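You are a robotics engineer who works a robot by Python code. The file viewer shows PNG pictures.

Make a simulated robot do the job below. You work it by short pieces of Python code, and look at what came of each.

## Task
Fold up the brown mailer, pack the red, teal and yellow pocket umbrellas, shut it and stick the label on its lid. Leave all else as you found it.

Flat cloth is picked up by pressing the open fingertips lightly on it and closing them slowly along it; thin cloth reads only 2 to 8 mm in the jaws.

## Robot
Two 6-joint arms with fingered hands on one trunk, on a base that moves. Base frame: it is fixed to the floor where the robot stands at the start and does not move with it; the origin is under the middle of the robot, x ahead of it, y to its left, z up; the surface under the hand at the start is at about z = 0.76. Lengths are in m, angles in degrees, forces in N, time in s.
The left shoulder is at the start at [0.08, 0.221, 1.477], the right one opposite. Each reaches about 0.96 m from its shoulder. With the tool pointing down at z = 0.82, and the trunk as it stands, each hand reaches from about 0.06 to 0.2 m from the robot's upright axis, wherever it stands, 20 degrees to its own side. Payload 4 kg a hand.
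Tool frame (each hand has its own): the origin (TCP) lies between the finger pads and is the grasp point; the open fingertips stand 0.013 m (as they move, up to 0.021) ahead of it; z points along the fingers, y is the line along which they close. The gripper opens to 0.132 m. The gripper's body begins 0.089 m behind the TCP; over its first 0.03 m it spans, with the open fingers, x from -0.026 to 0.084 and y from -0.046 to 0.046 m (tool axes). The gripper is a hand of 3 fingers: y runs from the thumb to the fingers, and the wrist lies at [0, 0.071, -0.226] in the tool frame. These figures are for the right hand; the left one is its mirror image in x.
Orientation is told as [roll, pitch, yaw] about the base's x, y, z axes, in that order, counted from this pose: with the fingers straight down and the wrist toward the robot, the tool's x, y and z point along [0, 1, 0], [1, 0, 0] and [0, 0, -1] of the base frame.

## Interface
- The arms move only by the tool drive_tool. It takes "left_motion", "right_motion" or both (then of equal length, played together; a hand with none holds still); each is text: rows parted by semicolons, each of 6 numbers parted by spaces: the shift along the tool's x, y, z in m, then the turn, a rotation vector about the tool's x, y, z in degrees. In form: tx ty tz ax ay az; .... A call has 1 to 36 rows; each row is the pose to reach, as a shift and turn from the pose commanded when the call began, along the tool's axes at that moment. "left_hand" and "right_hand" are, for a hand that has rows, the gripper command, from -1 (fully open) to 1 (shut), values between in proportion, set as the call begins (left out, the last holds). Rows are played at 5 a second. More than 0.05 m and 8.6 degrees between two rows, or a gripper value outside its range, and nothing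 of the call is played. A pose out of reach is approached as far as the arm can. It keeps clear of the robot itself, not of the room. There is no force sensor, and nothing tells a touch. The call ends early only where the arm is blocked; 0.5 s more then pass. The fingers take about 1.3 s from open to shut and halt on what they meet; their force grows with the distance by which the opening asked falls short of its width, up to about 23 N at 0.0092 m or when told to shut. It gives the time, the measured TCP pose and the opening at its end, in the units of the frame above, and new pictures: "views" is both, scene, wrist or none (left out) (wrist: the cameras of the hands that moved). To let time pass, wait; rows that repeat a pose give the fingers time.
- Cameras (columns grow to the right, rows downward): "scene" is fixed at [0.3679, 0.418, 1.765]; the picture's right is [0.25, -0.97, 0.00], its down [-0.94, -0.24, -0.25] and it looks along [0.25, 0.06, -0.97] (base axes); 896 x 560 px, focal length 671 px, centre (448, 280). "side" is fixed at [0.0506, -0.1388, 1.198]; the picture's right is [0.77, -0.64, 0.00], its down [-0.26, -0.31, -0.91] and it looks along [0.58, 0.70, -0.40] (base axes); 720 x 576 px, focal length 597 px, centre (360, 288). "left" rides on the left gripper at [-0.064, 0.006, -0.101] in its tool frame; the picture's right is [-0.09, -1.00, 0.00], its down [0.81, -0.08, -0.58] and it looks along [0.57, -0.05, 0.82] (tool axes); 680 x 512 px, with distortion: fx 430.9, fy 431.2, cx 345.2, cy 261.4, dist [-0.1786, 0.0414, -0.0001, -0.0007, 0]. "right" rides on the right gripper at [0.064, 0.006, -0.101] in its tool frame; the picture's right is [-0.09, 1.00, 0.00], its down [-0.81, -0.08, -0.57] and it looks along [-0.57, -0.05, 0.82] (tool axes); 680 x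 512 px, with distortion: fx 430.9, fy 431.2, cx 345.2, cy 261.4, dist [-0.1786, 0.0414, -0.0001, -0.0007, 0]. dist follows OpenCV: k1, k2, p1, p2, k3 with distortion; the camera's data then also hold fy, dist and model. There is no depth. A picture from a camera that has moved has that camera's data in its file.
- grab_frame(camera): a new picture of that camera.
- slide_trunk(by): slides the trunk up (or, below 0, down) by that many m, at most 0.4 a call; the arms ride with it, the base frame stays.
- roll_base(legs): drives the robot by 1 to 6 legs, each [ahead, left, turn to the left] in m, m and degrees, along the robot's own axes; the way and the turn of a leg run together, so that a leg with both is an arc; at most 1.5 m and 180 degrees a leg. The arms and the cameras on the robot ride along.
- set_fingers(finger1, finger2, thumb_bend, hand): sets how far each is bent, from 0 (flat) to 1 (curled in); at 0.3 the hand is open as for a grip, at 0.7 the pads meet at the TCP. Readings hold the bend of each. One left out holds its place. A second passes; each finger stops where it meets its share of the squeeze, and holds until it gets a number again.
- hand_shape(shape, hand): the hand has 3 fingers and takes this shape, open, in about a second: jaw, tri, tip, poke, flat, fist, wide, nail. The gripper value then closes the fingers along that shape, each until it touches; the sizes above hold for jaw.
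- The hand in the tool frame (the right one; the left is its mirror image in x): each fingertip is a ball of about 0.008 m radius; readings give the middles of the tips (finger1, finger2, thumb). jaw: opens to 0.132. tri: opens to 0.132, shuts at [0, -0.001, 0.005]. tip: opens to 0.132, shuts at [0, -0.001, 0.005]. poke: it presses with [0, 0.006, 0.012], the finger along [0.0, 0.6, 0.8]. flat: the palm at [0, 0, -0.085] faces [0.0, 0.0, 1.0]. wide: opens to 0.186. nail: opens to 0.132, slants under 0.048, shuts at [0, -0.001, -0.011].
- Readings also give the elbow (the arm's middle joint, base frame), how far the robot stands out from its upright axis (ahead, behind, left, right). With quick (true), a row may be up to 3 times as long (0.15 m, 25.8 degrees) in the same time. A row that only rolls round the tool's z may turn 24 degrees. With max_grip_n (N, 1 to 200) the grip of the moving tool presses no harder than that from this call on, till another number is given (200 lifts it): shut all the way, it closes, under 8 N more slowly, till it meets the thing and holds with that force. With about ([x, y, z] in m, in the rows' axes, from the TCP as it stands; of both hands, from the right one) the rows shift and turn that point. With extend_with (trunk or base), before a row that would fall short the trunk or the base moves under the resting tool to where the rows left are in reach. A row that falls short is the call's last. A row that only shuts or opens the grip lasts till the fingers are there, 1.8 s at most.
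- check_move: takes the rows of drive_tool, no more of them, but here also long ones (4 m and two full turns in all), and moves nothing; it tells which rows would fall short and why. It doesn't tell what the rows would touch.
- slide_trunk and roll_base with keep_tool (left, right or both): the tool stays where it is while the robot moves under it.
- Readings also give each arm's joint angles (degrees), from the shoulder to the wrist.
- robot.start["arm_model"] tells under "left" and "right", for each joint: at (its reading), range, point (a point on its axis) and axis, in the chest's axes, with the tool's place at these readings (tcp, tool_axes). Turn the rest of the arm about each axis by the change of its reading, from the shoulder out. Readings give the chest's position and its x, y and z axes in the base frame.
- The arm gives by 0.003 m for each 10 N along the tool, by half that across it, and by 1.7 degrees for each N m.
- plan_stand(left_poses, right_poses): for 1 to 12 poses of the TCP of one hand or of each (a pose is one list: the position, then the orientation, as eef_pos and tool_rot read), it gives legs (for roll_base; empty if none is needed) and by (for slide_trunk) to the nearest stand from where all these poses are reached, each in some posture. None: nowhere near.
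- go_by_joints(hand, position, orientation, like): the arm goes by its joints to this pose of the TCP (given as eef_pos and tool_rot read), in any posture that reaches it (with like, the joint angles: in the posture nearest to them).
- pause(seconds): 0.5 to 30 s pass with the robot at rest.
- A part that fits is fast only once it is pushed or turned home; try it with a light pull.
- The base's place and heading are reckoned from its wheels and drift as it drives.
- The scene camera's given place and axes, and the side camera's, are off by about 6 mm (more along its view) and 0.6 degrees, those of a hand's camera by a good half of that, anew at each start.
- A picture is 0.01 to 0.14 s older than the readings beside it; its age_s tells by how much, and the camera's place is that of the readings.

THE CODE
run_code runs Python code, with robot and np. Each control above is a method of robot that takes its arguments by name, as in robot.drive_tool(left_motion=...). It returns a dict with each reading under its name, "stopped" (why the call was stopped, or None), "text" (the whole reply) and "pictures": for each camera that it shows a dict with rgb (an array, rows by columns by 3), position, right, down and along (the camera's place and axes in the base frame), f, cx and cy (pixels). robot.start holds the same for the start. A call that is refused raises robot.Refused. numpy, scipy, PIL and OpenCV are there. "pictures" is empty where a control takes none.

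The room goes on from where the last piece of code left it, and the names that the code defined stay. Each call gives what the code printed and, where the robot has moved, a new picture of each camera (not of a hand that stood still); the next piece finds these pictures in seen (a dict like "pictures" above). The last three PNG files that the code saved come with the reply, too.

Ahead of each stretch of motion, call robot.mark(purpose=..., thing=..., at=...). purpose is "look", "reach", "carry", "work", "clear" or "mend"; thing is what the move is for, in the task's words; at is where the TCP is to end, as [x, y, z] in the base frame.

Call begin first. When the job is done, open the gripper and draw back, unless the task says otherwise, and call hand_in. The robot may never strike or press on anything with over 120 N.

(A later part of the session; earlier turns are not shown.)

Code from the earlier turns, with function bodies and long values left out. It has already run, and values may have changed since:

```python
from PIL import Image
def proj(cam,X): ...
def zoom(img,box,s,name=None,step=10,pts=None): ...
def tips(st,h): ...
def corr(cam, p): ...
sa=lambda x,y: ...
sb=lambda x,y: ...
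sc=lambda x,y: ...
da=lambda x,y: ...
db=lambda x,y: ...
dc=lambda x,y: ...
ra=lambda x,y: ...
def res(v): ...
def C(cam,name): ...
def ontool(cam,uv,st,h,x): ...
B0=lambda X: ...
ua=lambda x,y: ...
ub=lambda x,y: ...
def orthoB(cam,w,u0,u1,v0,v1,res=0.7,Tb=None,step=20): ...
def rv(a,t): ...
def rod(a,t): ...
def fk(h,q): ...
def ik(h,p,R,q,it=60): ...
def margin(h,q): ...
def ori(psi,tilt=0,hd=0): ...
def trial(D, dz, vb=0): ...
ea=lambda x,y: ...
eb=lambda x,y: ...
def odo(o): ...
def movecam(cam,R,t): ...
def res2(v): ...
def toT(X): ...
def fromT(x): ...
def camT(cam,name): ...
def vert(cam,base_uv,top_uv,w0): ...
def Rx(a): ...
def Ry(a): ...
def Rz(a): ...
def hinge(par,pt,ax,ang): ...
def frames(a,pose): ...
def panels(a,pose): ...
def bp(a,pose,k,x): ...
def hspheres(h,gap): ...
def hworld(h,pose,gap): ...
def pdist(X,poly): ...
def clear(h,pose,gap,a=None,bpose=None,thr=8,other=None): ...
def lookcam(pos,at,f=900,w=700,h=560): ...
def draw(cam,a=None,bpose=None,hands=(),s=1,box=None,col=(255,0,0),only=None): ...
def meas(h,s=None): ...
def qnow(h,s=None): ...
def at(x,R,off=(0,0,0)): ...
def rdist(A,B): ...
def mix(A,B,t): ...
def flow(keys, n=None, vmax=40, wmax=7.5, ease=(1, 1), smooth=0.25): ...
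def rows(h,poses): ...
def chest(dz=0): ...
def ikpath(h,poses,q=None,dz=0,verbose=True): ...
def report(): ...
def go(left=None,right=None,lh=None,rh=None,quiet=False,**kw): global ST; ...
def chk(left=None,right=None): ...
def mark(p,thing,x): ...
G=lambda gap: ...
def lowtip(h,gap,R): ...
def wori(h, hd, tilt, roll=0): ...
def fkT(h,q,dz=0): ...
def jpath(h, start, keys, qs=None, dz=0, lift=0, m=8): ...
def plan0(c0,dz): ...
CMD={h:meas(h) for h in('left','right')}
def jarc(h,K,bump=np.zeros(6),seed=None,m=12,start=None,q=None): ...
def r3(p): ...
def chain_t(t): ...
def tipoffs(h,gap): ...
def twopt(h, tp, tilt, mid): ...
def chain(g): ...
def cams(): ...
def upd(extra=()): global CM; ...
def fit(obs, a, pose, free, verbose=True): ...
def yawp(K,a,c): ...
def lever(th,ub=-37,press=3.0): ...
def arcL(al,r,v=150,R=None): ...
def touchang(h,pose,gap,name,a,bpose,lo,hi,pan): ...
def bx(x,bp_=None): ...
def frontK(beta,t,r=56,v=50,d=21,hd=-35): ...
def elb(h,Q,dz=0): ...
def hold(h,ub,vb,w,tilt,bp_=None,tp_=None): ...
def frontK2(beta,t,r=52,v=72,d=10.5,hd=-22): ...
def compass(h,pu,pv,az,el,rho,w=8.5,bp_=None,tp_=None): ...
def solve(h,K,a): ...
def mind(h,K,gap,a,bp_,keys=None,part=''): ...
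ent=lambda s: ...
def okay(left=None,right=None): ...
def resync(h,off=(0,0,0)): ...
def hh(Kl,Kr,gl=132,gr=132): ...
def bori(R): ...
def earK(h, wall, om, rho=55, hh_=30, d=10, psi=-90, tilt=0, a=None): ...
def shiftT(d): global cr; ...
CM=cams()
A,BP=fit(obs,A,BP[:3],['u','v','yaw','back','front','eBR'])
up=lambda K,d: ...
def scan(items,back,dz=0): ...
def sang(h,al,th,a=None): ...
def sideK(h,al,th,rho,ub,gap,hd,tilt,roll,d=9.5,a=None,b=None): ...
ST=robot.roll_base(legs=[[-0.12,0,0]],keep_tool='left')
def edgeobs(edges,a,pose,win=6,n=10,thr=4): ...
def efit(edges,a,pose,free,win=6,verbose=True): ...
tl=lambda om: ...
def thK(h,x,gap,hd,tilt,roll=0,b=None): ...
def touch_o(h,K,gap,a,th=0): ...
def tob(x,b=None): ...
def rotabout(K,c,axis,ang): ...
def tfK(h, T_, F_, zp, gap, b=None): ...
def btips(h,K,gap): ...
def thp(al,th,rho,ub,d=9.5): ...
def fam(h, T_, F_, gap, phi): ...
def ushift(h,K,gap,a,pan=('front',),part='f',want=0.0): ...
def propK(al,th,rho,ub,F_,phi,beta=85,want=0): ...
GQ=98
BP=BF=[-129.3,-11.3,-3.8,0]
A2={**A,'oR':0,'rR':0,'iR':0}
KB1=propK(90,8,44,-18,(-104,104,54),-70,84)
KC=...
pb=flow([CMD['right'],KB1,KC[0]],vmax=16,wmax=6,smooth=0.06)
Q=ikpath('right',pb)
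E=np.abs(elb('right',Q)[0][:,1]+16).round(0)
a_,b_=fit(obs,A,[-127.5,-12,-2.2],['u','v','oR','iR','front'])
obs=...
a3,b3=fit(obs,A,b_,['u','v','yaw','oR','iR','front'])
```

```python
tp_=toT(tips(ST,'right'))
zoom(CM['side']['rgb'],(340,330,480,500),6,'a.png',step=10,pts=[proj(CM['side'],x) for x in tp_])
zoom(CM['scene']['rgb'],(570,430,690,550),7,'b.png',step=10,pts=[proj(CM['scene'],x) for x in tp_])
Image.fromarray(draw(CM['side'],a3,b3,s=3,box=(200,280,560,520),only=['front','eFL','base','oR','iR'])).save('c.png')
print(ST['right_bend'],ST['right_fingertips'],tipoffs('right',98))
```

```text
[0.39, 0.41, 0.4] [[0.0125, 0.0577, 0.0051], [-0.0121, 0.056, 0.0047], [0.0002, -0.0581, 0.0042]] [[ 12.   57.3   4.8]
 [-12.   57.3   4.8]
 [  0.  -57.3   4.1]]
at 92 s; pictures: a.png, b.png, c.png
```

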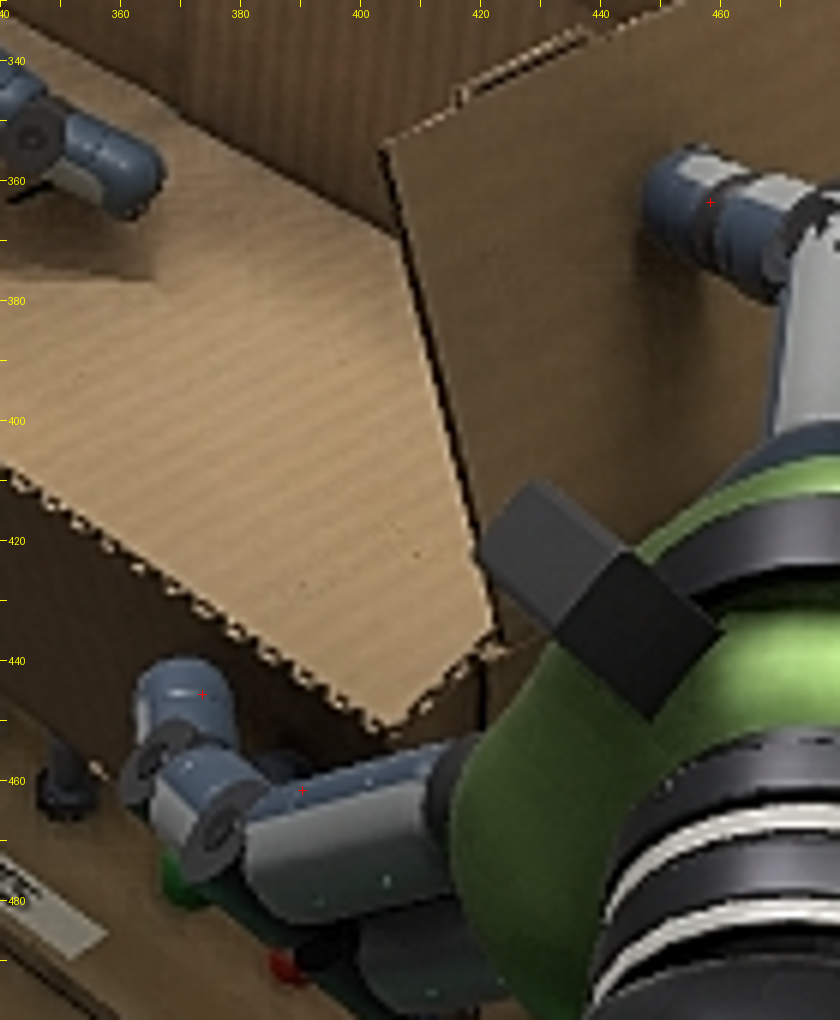

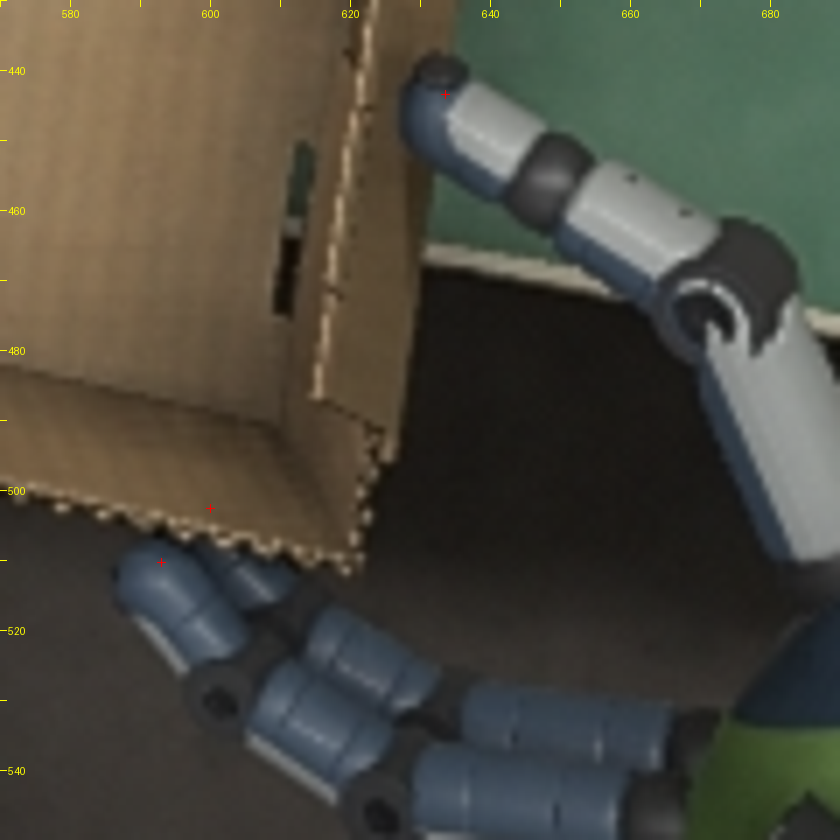

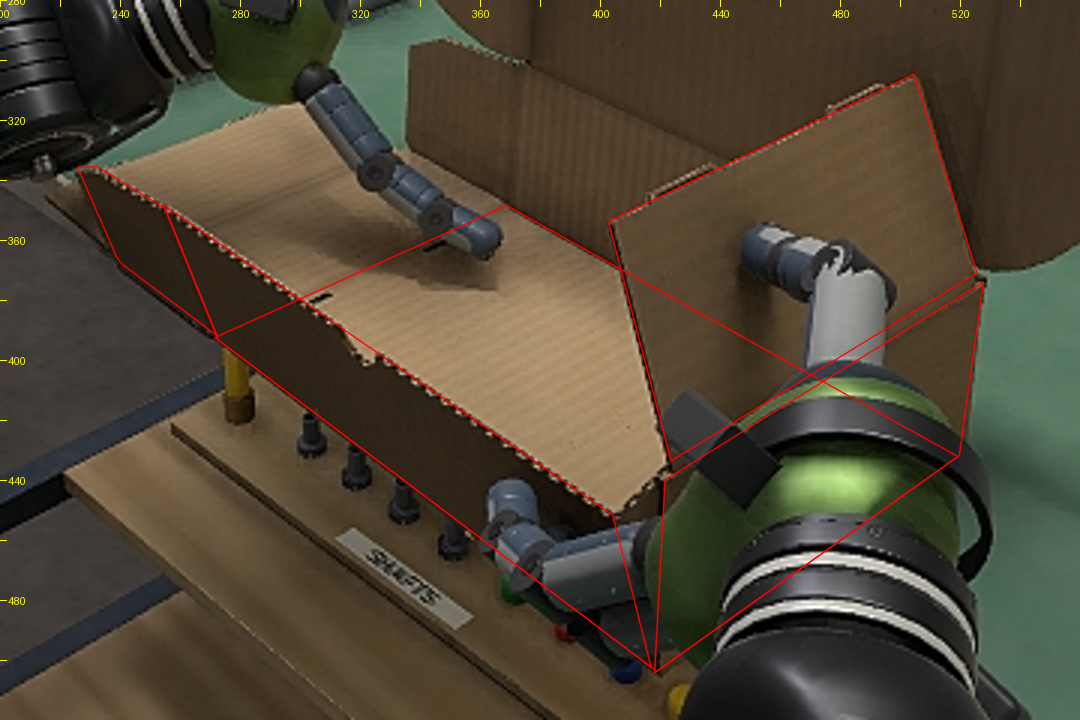

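```python
BP=[-127.4,-12.5,-2.3,0]; BF=[-123.4,-12.0,-2.3,0]; A.update(front=74.3,oR=90,rR=12,iR=12,eBR=102,eFR=92); A2={**A,'oR':0,'rR':0,'iR':0}
GQ=88
KC=[propK(90,th,rho,ub,(-104,104,58),phi,be) for th,rho,ub,phi,be in((32,48,-24,-64,81),(46,50,-18,-60,84),(62,52,-13,-53,85))]
print(btips('right',CMD['right'],98))
for K in KC: print(btips('right',K,GQ),clear('right',K,GQ,{**A2,'front':85,'oR':170},BF,4))
pb=flow([CMD['right']]+KC,vmax=12,wmax=6,smooth=0.06)
Q=ikpath('right',pb); E=np.abs(elb('right',Q)[0][:,1]+16).round(0); print(E)
for K in pb: print(btips('right',K,GQ))
if okay(right=pb) and E.min()>195:
    mark('work','right inner wall of the mailer',pb[-1][0]); go(right=pb,rh=G(GQ))
```

```text
[[-108.0, -107.0, 48.0], [-120.0, -95.0, 65.0], [-29.0, -117.0, 131.0]]
[[-103.0, -110.0, 52.0], [-116.0, -98.0, 68.0], [-32.0, -112.0, 130.0]] front/f1tip:4
[[-100.0, -109.0, 53.0], [-113.0, -98.0, 69.0], [-25.0, -99.0, 126.0]] front/f1tip:1 front/f1:3
[[-99.0, -109.0, 52.0], [-112.0, -96.0, 68.0], [-18.0, -86.0, 117.0]] front/f1tip:0 front/f1:1
right 6 rows; end q [ 10.  -4.  93.  87. -57. 134.] margins [95. 55. 54. 53. 58. 38.] min|q6| 50 step 7 err 0.0000 elbow [-630. -242.  209.]
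[216. 218. 221. 224. 225. 226.]
[[-104.0, -108.0, 52.0], [-116.0, -96.0, 68.0], [-32.0, -114.0, 129.0]]
[[-102.0, -109.0, 52.0], [-115.0, -98.0, 68.0], [-30.0, -109.0, 129.0]]
[[-100.0, -109.0, 52.0], [-114.0, -98.0, 69.0], [-26.0, -102.0, 127.0]]
[[-99.0, -109.0, 52.0], [-113.0, -97.0, 69.0], [-22.0, -94.0, 122.0]]
[[-99.0, -109.0, 52.0], [-112.0, -97.0, 68.0], [-20.0, -89.0, 119.0]]
[[-99.0, -109.0, 52.0], [-112.0, -96.0, 68.0], [-19.0, -86.0, 117.0]]
left tcp [-46.8  91.7  80.8] off [ 1.3 -2.2  8.7] rot off 1.5 gap 131.6 q [  9.  15.  54. 132. -64.  78.] tips [[-72.5, 88.1, 10.0], [-89.2, 74.1, 21.0], [-7.2, 95.7, 144.7]]
right tcp [-189.4 -109.1   90.6] off [ 0.4 -1.4 -0.1] rot off 0.2 gap 62.3 q [ 11.  -4.  93.  88. -58. 133.] tips [[-218.6, -116.5, 56.1], [-225.1, -103.1, 76.6], [-156.3, -100.7, 109.6]]
t 94.1 stopped None chest z 1.3472
at 94 s; pictures: scene, right, side
```

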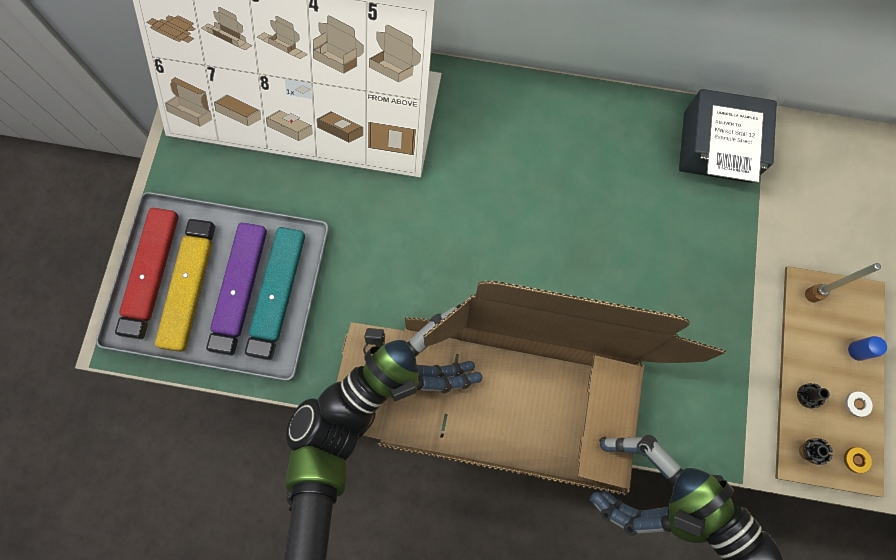

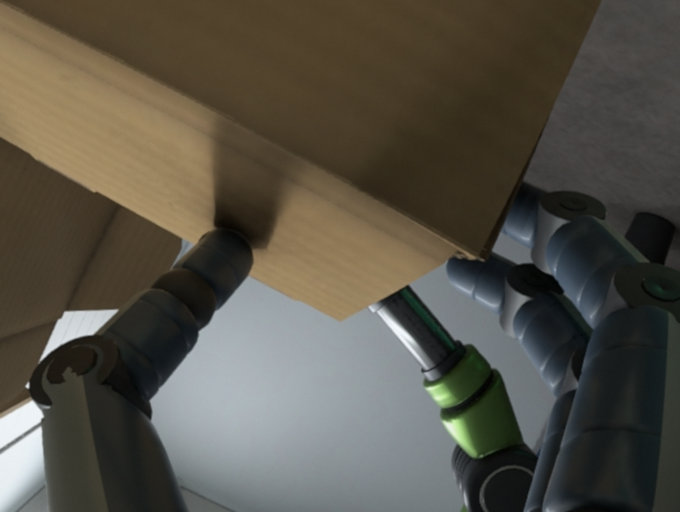

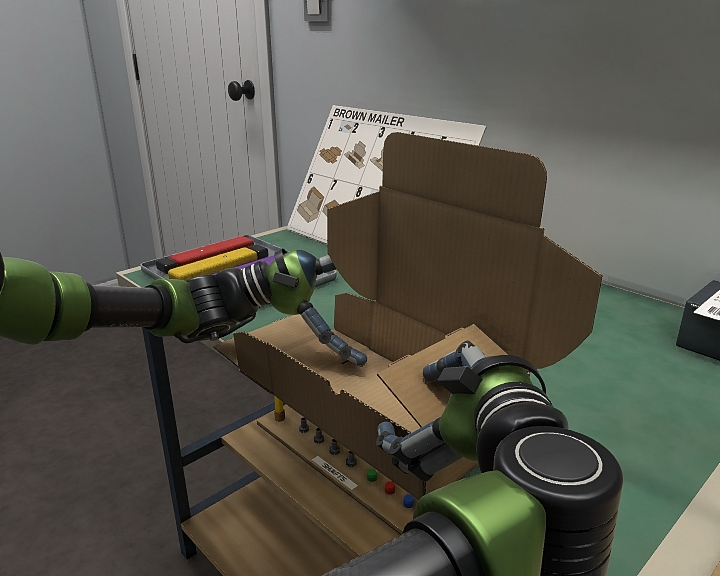

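```python
upd(('left',))
print(ST['right_bend'],ST['right_fingertips']); print(ST['text'][-300:])
A.update(front=90,oR=90,rR=35,iR=35)
obs=[('scene','iR',(79,-293),(593,356)),('scene','iR',(-79,-293),(578.5,474)),('scene','iL',(79,293),(351,323)),('scene','front',(-162.7,-128),(626,492)),('scene','oR',(86,-210),(644,363)),('scene','oR',(-86,-210),(630,490)),('side','iR',(-79,-293),(377,374)),('side','iR',(79,-293),(474,323))]
a3,b3=fit(obs,A,BP,['u','v','yaw','oR','iR','front'])
print([tob(x,b3).round(1) for x in toT(tips(ST,'right'))])
Image.fromarray(draw(CM['scene'],a3,b3,s=5,box=(540,330,720,550),only=['front','base','oR','iR','back'])).save('a.png')
zoom(CM['left']['rgb'],(60,160,420,512),2.5,'b.png',step=20)
zoom(CM['right']['rgb'],(380,120,680,380),3,'c.png',step=20)
```

```text
[0.48, 0.53, 0.52] [[0.0122, 0.0438, 0.0054], [-0.012, 0.0365, 0.0049], [-0.0002, -0.0389, 0.0041]]
rn about the tool's z of: [20.0, -90.0]
trunk travel left (down, up): [-0.599, 0.241]
robot x, y, heading: [-0.1293, 0.2606, 3.1]
stands out: [0.724, 0.29, 0.358, 0.343]
chest position: [-0.1277, 0.2599, 1.3472]
chest axes: [[0.9984, 0.056, -0.0016], [-0.056, 0.9984, -0.0001], [0.0016, 0.0002, 1.0]]
{'u': np.float64(-123.9), 'v': np.float64(-14.1), 'yaw': np.float64(-0.8), 'oR': np.float64(90.1), 'iR': np.float64(33.1), 'front': np.float64(87.9)} res [2.1 1.4 0.7 0.6 0.6 1.5 1.1 1.1]
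[array([ -93.2, -103.7,   56.1]), array([-99.9, -90.5,  76.6]), array([-31.1, -87.1, 109.6])]
at 94 s; pictures: a.png, b.png, c.png
```

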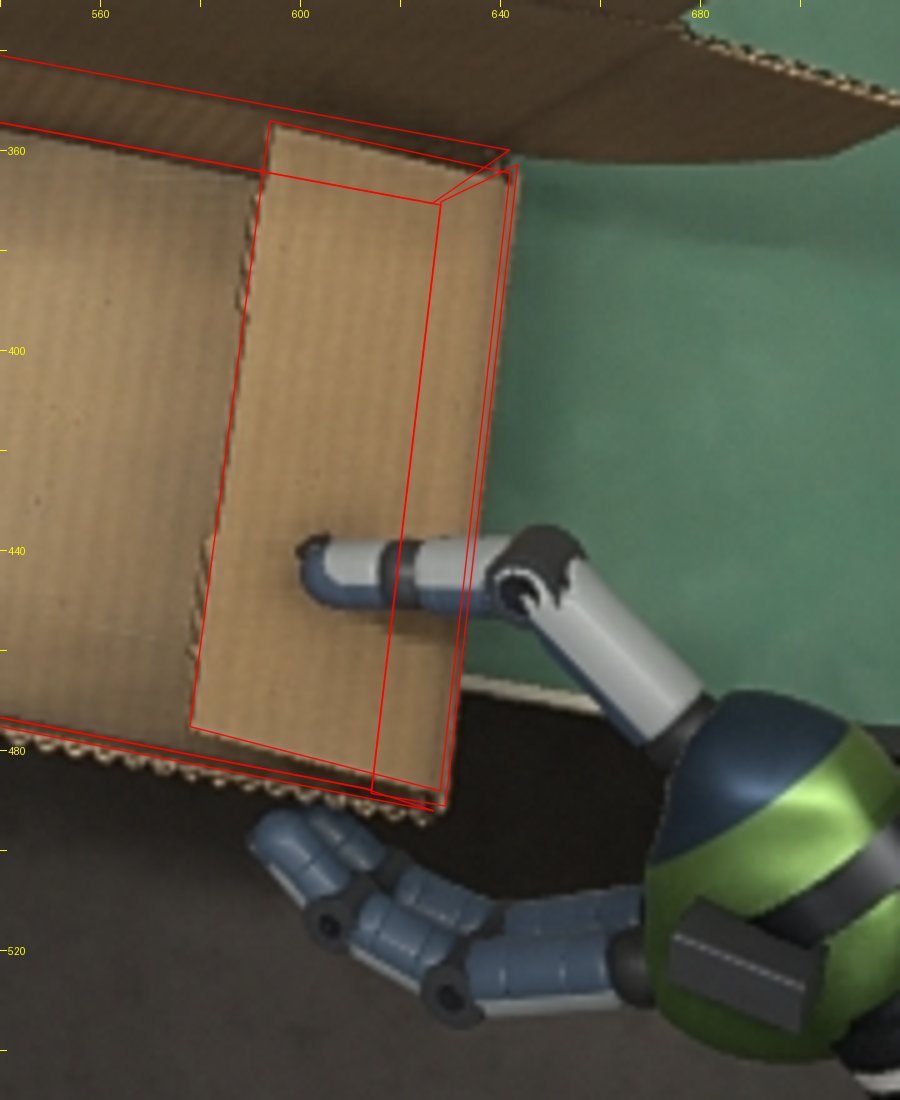

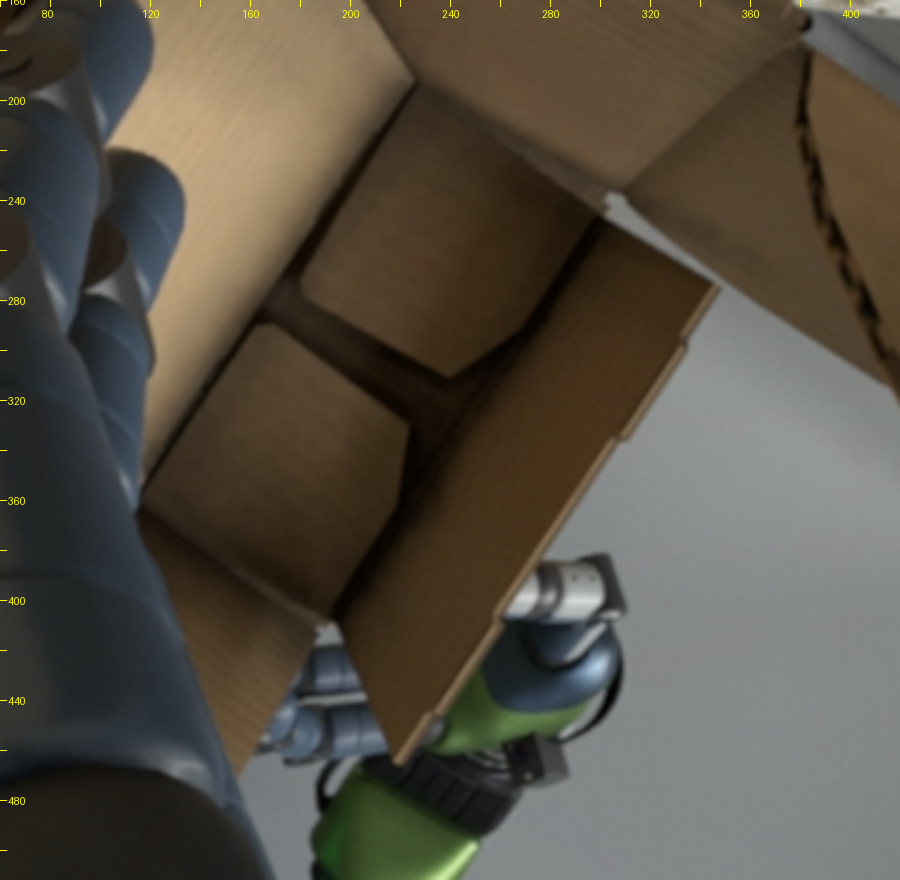

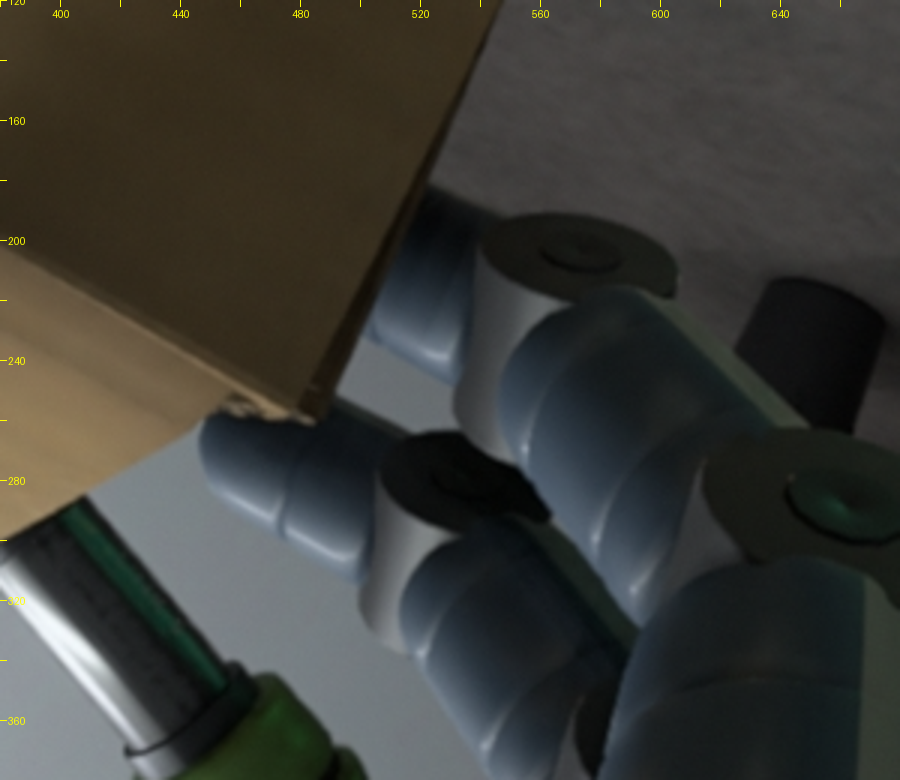

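```python
BP=[-123.9,-14.1,-0.8,0]; BF=[-120.8,-13.6,-0.8,0]; A.update(front=88,oR=90,rR=34,iR=34,eBR=97,eFR=92); A2={**A,'oR':0,'rR':0,'iR':0}
GQ=78
print(btips('right',CMD['right'],GQ))
kk=[((-29,85,99),(-104,106,60),-45),((-30,85,87),(-108,130,60),-30),((-30,83,84),(-90,158,60),-14),((-30,78,83),(-62,168,58),0),((-29,73,82),(-32,165,55),10)]
KD=[fam('right',T_,F_,GQ,phi)[0] for T_,F_,phi in kk]
pd_=flow([CMD['right']]+KD,vmax=18,wmax=7.5,smooth=0.06)
Q=ikpath('right',pd_); E=np.abs(elb('right',Q)[0][:,1]+16).round(0)
for K,q,e in zip(pd_,Q,E): print(btips('right',K,GQ),q.round(0),e,clear('right',K,GQ,sang('right',90,120,{**A2,'front':84}),BF,7))
```

```text
[[-100.0, -104.0, 55.0], [-113.0, -91.0, 71.0], [-28.0, -85.0, 114.0]]
right 14 rows; end q [  2.  10.  93.  56. -90.  95.] margins [97. 63. 49. 81. 25. 26.] min|q6| 58 step 8 err 0.0000 elbow [-540. -244.  223.]
[[-102.0, -107.0, 53.0], [-114.0, -94.0, 69.0], [-28.0, -85.0, 109.0]] [ 10.  -3.  94.  83. -58. 136.] 226.0 front/f1tip:2 front/f1:3
[[-104.0, -114.0, 49.0], [-116.0, -99.0, 65.0], [-29.0, -85.0, 100.0]] [  9.  -2.  95.  76. -59. 140.] 227.0 front/f1tip:4 front/f1:6
[[-104.0, -123.0, 50.0], [-116.0, -108.0, 64.0], [-29.0, -85.0, 95.0]] [  8.  -0.  97.  68. -63. 144.] 228.0 front/f1tip:4 front/f1:5 eFR/f1tip:5 eFR/f1:5
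[[-103.0, -132.0, 52.0], [-116.0, -116.0, 64.0], [-30.0, -85.0, 91.0]] [  6.   2.  98.  61. -67. 146.] 229.0 front/f1tip:3 front/f1:6 eFR/f1tip:4 eFR/f1:6
[[-100.0, -140.0, 54.0], [-114.0, -124.0, 65.0], [-30.0, -85.0, 87.0]] [  5.   4.  98.  55. -71. 146.] 229.0 front/f1tip:6 eFR/f1tip:6
[[-92.0, -148.0, 55.0], [-108.0, -133.0, 64.0], [-30.0, -84.0, 86.0]] [  4.   5.  98.  54. -75. 141.] 229.0 
[[-85.0, -155.0, 56.0], [-102.0, -141.0, 63.0], [-30.0, -83.0, 85.0]] [  3.   7.  97.  52. -78. 137.] 228.0 
[[-77.0, -161.0, 57.0], [-96.0, -148.0, 63.0], [-30.0, -83.0, 84.0]] [  2.   8.  97.  50. -80. 132.] 227.0 
[[-67.0, -164.0, 57.0], [-87.0, -153.0, 61.0], [-30.0, -81.0, 84.0]] [  2.   8.  97.  51. -82. 125.] 227.0 
[[-57.0, -167.0, 58.0], [-79.0, -157.0, 59.0], [-30.0, -79.0, 84.0]] [  1.   8.  97.  51. -84. 118.] 226.0 
[[-46.0, -168.0, 58.0], [-69.0, -161.0, 58.0], [-30.0, -77.0, 83.0]] [  1.   9.  97.  52. -85. 111.] 226.0 
[[-34.0, -167.0, 57.0], [-57.0, -162.0, 55.0], [-29.0, -75.0, 83.0]] [  1.   9.  95.  54. -87. 104.] 227.0 
[[-25.0, -165.0, 57.0], [-49.0, -162.0, 54.0], [-29.0, -74.0, 82.0]] [  2.  10.  94.  55. -89.  98.] 227.0 
[[-20.0, -165.0, 57.0], [-44.0, -163.0, 53.0], [-29.0, -73.0, 82.0]] [  2.  10.  93.  56. -90.  95.] 228.0
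at 94 s; pictures: none, as the robot has not moved
```

```python
if okay(right=pd_):
    mark('work','right inner wall of the mailer',pd_[-1][0]); go(right=pd_,rh=G(GQ)); print(ST['right_bend'],ST['right_fingertips'])
```

```text
left tcp [-46.3  93.2  80.6] off [ 1.8 -0.7  8.5] rot off 1.5 gap 132.1 q [  9.  15.  54. 132. -63.  78.] tips [[-71.2, 88.8, 10.2], [-88.7, 75.7, 20.7], [-6.6, 97.1, 144.5]]
right tcp [-153.4 -130.7   73.9] off [0.3 2.  1.4] rot off 0.4 gap 78.7 q [  2.  10.  94.  56. -91.  94.] tips [[-142.6, -174.9, 57.8], [-165.7, -172.9, 53.5], [-150.6, -83.4, 83.4]]
t 97.6 stopped None chest z 1.3459
[0.46, 0.47, 0.46] [[0.012, 0.0465, 0.005], [-0.0116, 0.0468, 0.0054], [0.0, -0.0481, 0.0046]]
at 98 s; pictures: scene, right, side
```

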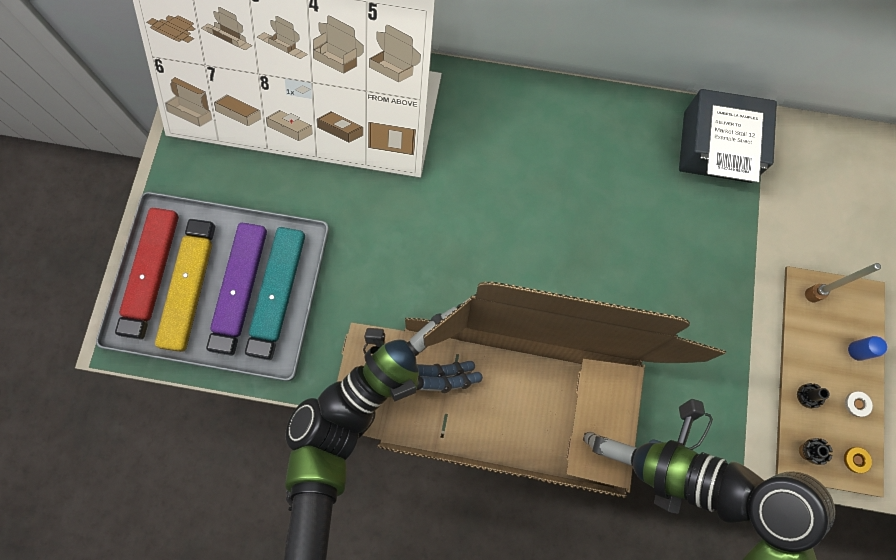

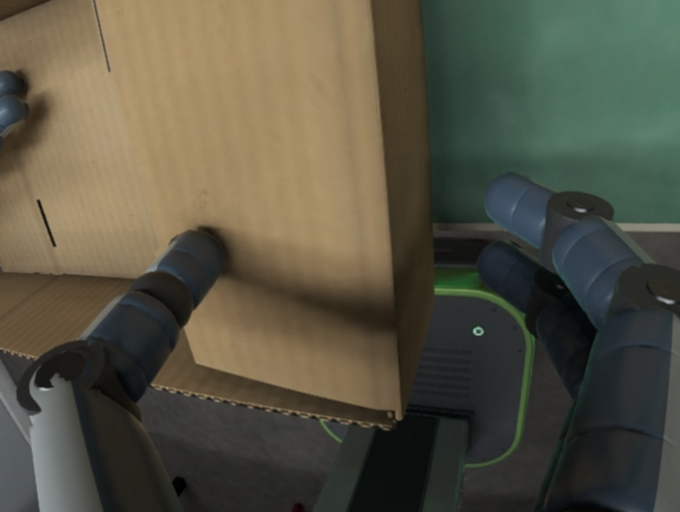

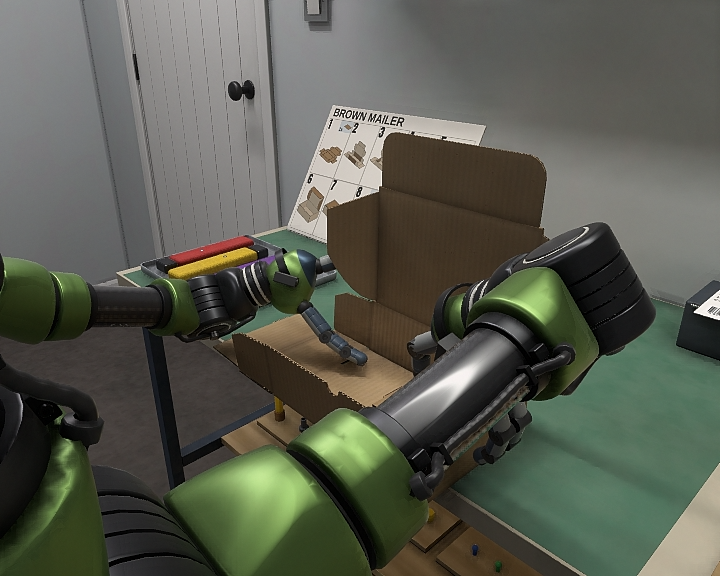

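```python
upd(('left',))
A.update(rR=50,iR=50)
obs=[('scene','iR',(79,-293),(583,359)),('scene','iR',(-79,-293),(566.5,474)),('scene','iL',(79,293),(351,323)),('scene','front',(-162.7,-128),(625,494)),('scene','oR',(86,-210),(644,364)),('scene','oR',(-86,-210),(630,490))]
a3,b3=fit(obs,A,BP,['u','v','yaw','iR','front'])
obs=[('right','iR',(-79,-293),(195,364)),('right','oR',(-86,-210),(400,419)),('right','oR',(-86,-130.5),(432,292)),('right','front',(-162.7,-128),(393,427))]
a4,b4=fit(obs,a3,b3,['u','v','iR','oR','front'])
print([tob(x,b4).round(1) for x in toT(tips(ST,'right'))])
Image.fromarray(np.hstack([draw(CM['left'],a4,b3,only=['iR','oR']),draw(CM['right'],a4,b4,only=['iR','oR','front','rR'])])).save('a.png')
zoom(CM['left']['rgb'],(60,160,420,512),2.5,'b.png',step=20)
```

```text
{'u': np.float64(-124.0), 'v': np.float64(-13.9), 'yaw': np.float64(-1.0), 'iR': np.float64(52.9), 'front': np.float64(86.2)} res [0.5 0.9 0.7 1.1 1.  1.9]
{'u': np.float64(-121.8), 'v': np.float64(-17.1), 'iR': np.float64(46.2), 'oR': np.float64(89.4), 'front': np.float64(83.6)} res [1.  2.5 3.9 0.3]
[array([ -18.2, -158.1,   57.8]), array([ -41.3, -156.5,   53.5]), array([-27.7, -66.7,  83.4])]
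at 98 s; pictures: a.png, b.png
```

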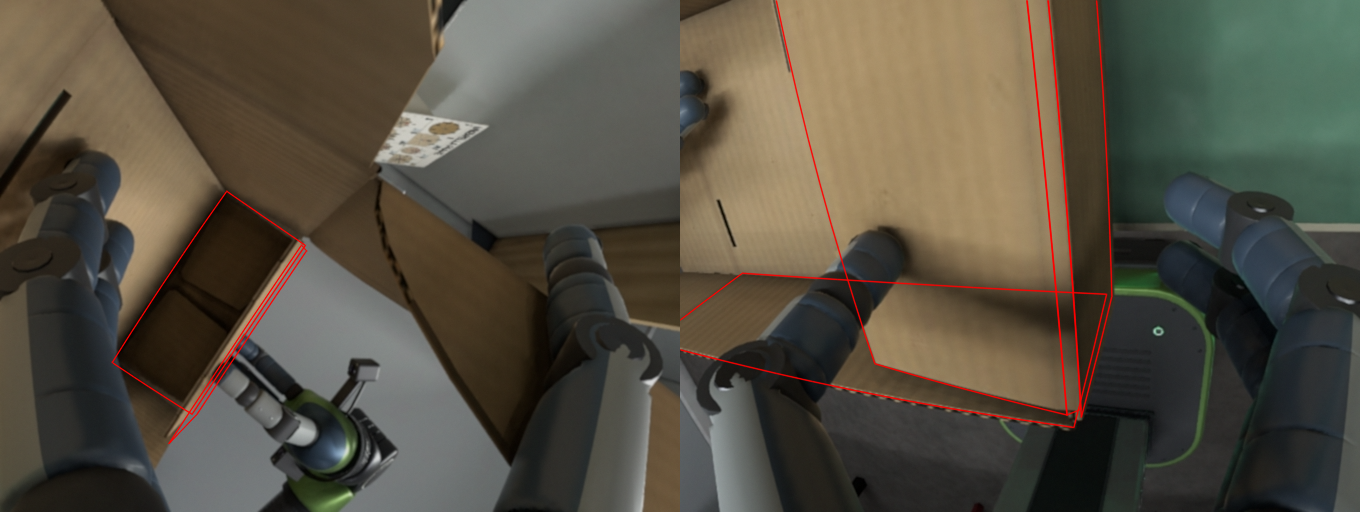

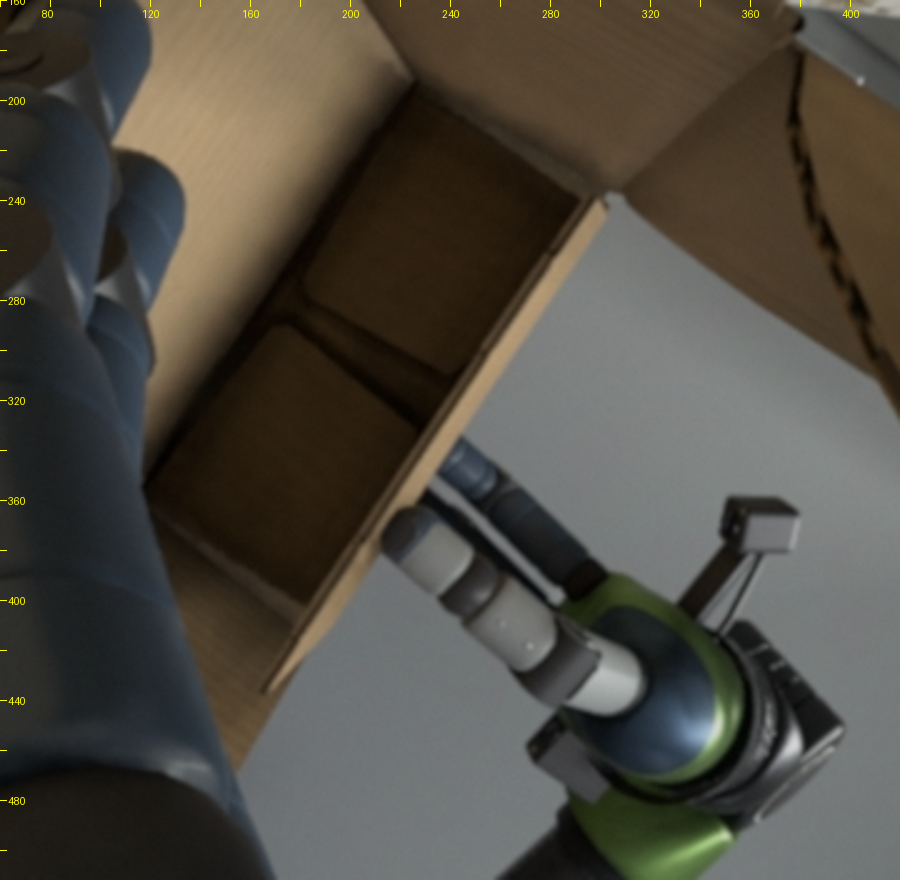

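```python
BF=[-121.8,-16.3,-1.0,0]; BP=[-124,-13.9,-1.0,0]; A.update(front=85,oR=89.5,rR=50,iR=50)
mark('work','right side wall of the mailer',CMD['right'][0])
ST=robot.set_fingers(finger1=0.57,finger2=0.57,thumb_bend=0.54,hand='right')
report(); print(ST['right_bend'],ST['right_fingertips']); print([tob(x).round(1) for x in toT(tips(ST,'right'))])
```

```text
left tcp [-46.6  92.7  80.1] off [ 1.5 -1.2  8. ] rot off 1.5 gap 131.1 q [  9.  15.  54. 132. -63.  78.] tips [[-72.4, 88.2, 9.2], [-89.1, 75.3, 20.3], [-7.0, 96.6, 144.0]]
right tcp [-152.9 -130.2   74.8] off [0.8 2.4 2.3] rot off 0.5 gap 51.4 q [  2.  10.  94.  57. -91.  95.] tips [[-140.9, -160.0, 61.7], [-165.0, -156.9, 59.3], [-150.8, -97.0, 80.8]]
t 98.6 stopped None chest z 1.3459
[0.56, 0.56, 0.55] [[0.0124, 0.0318, 0.0064], [-0.012, 0.0305, 0.005], [-0.0001, -0.0336, 0.004]]
[array([ -16.6, -144. ,   61.7]), array([ -40.8, -141.3,   59.3]), array([-27.6, -81.2,  80.8])]
at 99 s; pictures: scene, right, side
```

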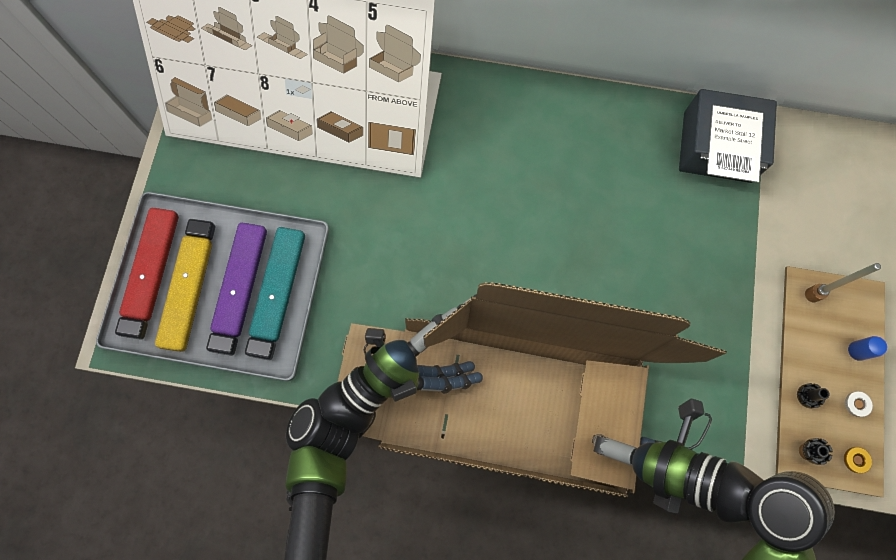

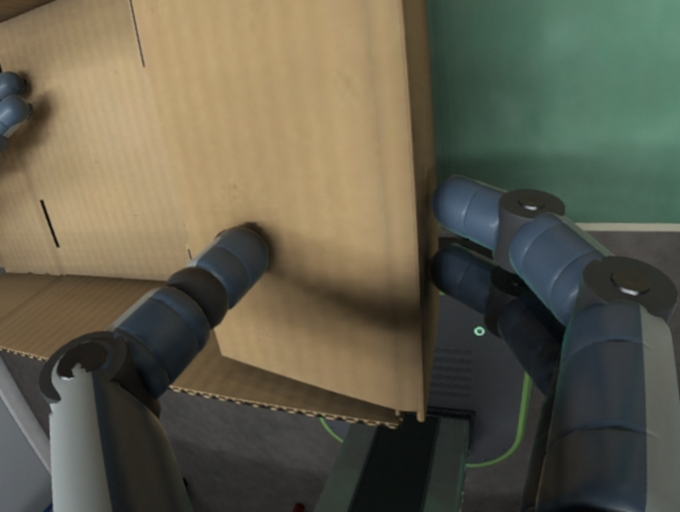

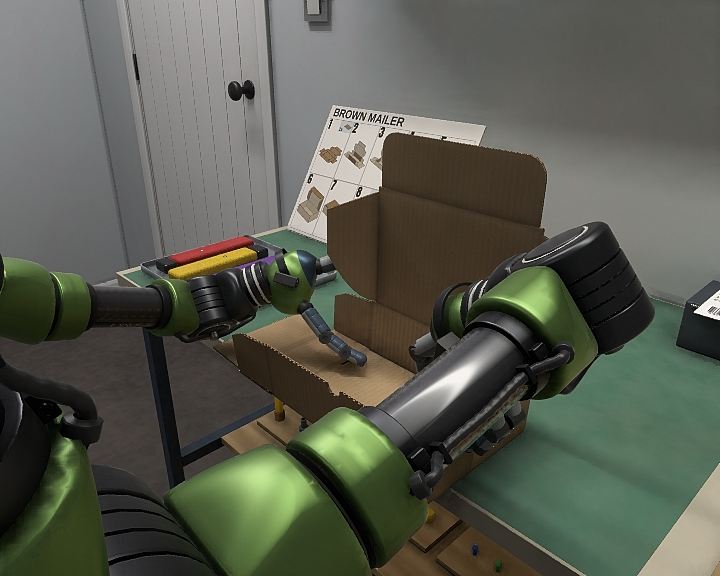

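```python
def btn(K):
    return np.array([tob(K[0]+K[1]@(np.array(o)*1000)) for o in ST['right_fingertips']]).round(0).tolist()
def pinK(h,ub,vb,w,tilt,roll,off=(0,0,4.5)):
    s=1 if h=='left' else -1
    return at(bx([ub,s*vb,w]),Rz(BF[2])@wori(h,0,tilt,roll),off)
print(btn(CMD['right']), tob(CMD['right'][0]), (Rz(-BF[2])@CMD['right'][1]).round(2))
FO=(0,31,5)
ks=[CMD['right'],pinK('right',-27,141,52,12,-9,FO),pinK('right',-26,140,42,12,0,FO)]
pe=flow(ks,vmax=10,wmax=4,smooth=0.05)
for K in pe: print(btn(K))
Q=ikpath('right',pe); E=np.abs(elb('right',Q)[0][:,1]+16).round(0); print(E)
if okay(right=pe):
    mark('work','right inner wall of the mailer',pe[-1][0]); go(right=pe); print(ST['right_bend'],[tob(x).round(1) for x in toT(tips(ST,'right'))])
```

```text
[[-17.0, -147.0, 60.0], [-42.0, -144.0, 57.0], [-28.0, -84.0, 78.0]] [ -29.85790086 -116.86753474   72.56123358] [[ 0.98 -0.03  0.18]
 [-0.08 -0.96  0.27]
 [ 0.17 -0.28 -0.94]]
[[-17.0, -146.0, 59.0], [-41.0, -143.0, 56.0], [-27.0, -83.0, 76.0]]
[[-17.0, -146.0, 58.0], [-41.0, -143.0, 55.0], [-25.0, -81.0, 72.0]]
[[-16.0, -145.0, 56.0], [-40.0, -141.0, 53.0], [-23.0, -80.0, 66.0]]
[[-15.0, -145.0, 55.0], [-39.0, -140.0, 51.0], [-20.0, -78.0, 61.0]]
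[[-15.0, -144.0, 53.0], [-39.0, -139.0, 49.0], [-18.0, -77.0, 55.0]]
[[-14.0, -142.0, 48.0], [-38.0, -139.0, 45.0], [-22.0, -76.0, 49.0]]
[[-14.0, -141.0, 45.0], [-38.0, -139.0, 41.0], [-25.0, -76.0, 45.0]]
[[-14.0, -141.0, 43.0], [-38.0, -139.0, 40.0], [-26.0, -75.0, 43.0]]
right 8 rows; end q [ -6.  10.  94.  38. -88.  96.] margins [101.  75.  51. 110.  25.  68.] min|q6| 83 step 5 err 0.0001 elbow [-538. -227.  222.]
[225. 223. 219. 216. 212. 212. 211. 211.]
left tcp [-46.8  92.   80.8] off [ 1.3 -1.9  8.7] rot off 1.4 gap 130.9 q [  9.  15.  54. 131. -63.  78.] tips [[-72.5, 87.8, 9.8], [-89.2, 74.8, 20.8], [-7.2, 95.6, 144.8]]
right tcp [-148.8 -124.3   47.2] off [1.9 0.5 0.3] rot off 0.3 gap 47.5 q [ -6.  10.  94.  39. -87.  96.] tips [[-136.0, -156.3, 43.5], [-160.1, -154.5, 39.7], [-147.2, -94.1, 44.5]]
t 100.6 stopped None chest z 1.3459
[0.56, 0.56, 0.56] [array([ -11.8, -140.3,   43.5]), array([ -35.9, -138.9,   39.7]), array([-24. , -78.2,  44.5])]
at 101 s; pictures: scene, right, side
```

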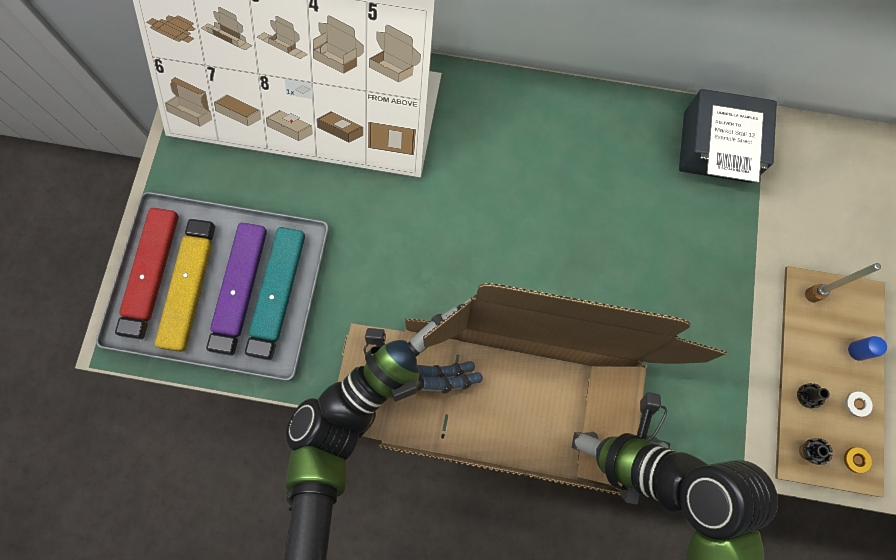

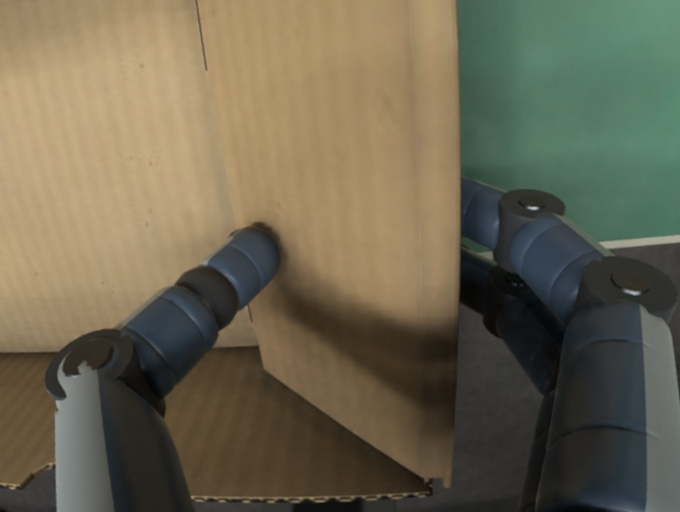

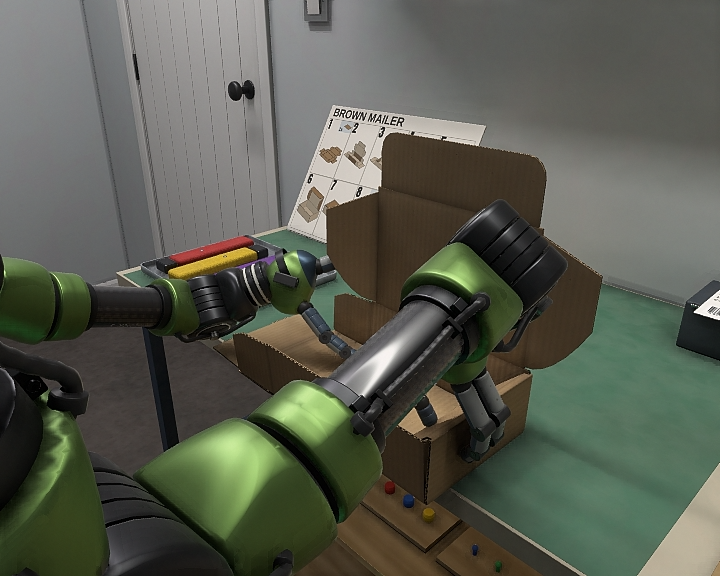

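```python
K1=pinK('right',-27,124,39,12,0); K2=pinK('right',-27,128,34,12,0); K3=pinK('right',-27,128,31,12,0)
mark('work','right inner wall of the mailer',K3[0])
go(right=[K1,K2,K3,K3,K3],rh=1,max_grip_n=7); print(ST['right_bend'],[tob(x).round(1) for x in toT(tips(ST,'right'))]); print(ST['text'][:200])
```

```text
left tcp [-46.9  91.7  80.6] off [ 1.2 -2.2  8.5] rot off 1.5 gap 131.5 q [  9.  15.  54. 131. -63.  78.] tips [[-72.8, 87.5, 9.7], [-89.4, 74.5, 20.7], [-7.2, 94.4, 143.9]]
right tcp [-149.7 -143.6   36.1] off [2.2 0.2 0.7] rot off 0.3 gap 32.6 q [ -4.  10.  93.  39. -88.  93.] tips [[-137.5, -166.6, 35.1], [-160.9, -165.0, 29.1], [-148.4, -118.8, 32.9]]
t 102.2 stopped None chest z 1.3459
[0.62, 0.62, 0.6] [array([ -13.1, -150.5,   35.1]), array([ -36.5, -149.3,   29.1]), array([ -24.8, -102.9,   32.9])]
time: 102.2
left_eef_pos: [0.533, 0.4137, 0.8424]
left_tool_rot: [63.5, 59.8, -166.1]
left_finger_gap: 0.1315
left_shape: jaw
left_bend: [0.3, 0.3, 0.25]
left_fingertips: [[-0.0118, 0.0745, 0.0056], [
at 102 s; pictures: scene, right, side
```

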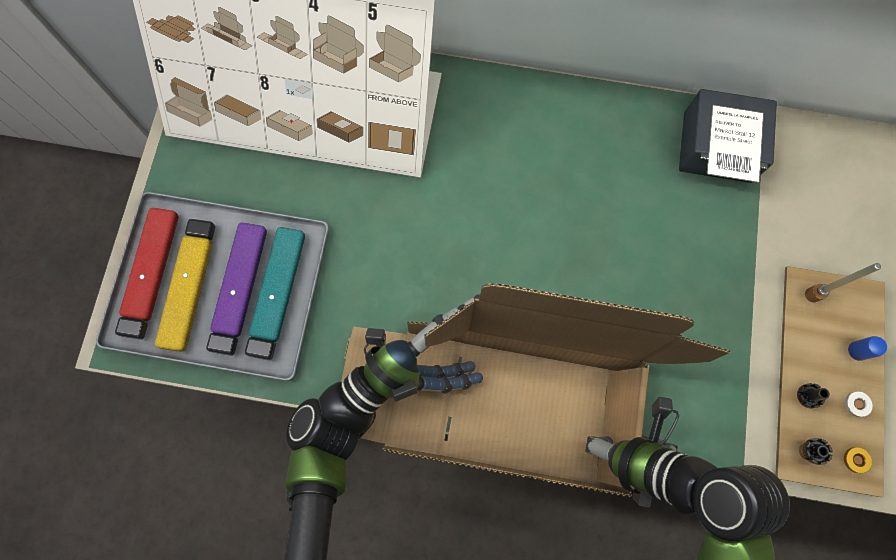

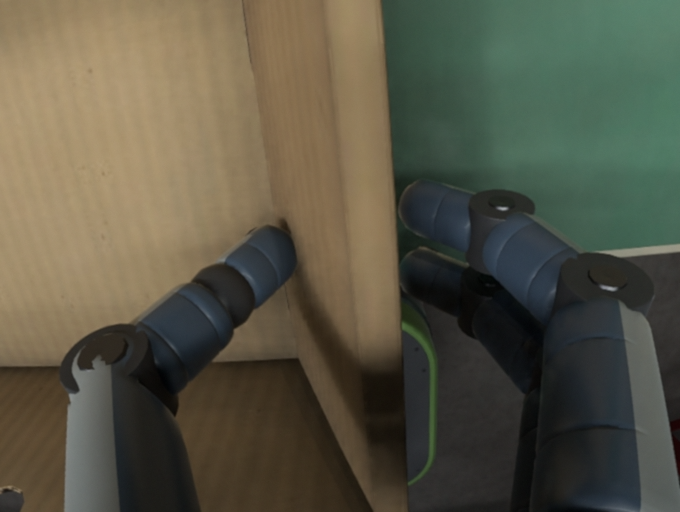

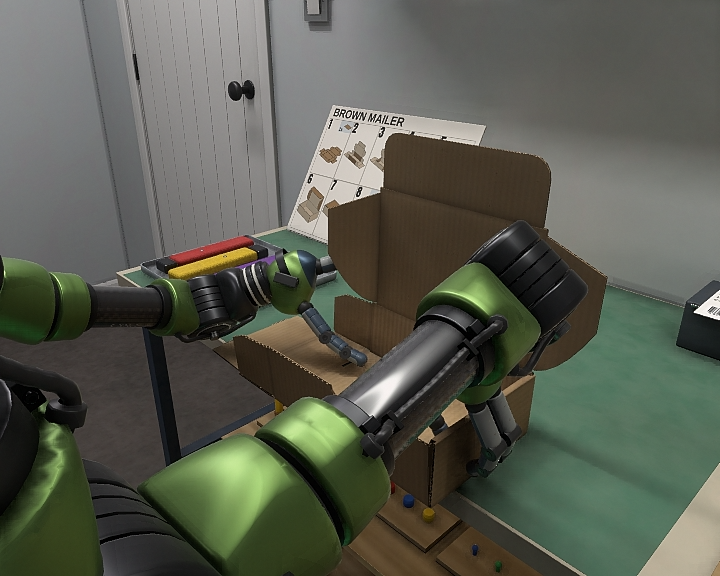

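```python
upd(('left',))
A.update(rR=80,iR=80)
a_,b_=efit([('scene','iL',(79,293),(80,275)),('scene','iL',(79,293),(62,293)),('scene','iL',(25,293),(5,293)),('scene','base',(85,-60),(85,100))],A,[-125,-19,-0.4],['u','v','yaw'],win=5)
a3,b3=fit([('right','iR',(-79,-293),(298,359))],A,[b_[0]+2,b_[1]-2.5,b_[2]],['iR','u'])
Image.fromarray(np.hstack([draw(CM['left'],a3,b_,only=['iR','oR']),draw(CM['right'],a3,b3,only=['iR','oR','front','rR','base'])])).save('a.png')
zoom(CM['left']['rgb'],(60,160,420,512),2.5,'b.png',step=20)
Image.fromarray(draw(CM['scene'],a3,b_,s=5,box=(560,330,720,520),only=['front','base','oR','iR','back'])).save('c.png')
```

```text
{'u': -128.2, 'v': -19.9, 'yaw': -0.7} n 40 rms 0.14
{'iR': np.float64(79.3), 'u': np.float64(-124.9)} res [0.]
at 103 s; pictures: a.png, b.png, c.png
```

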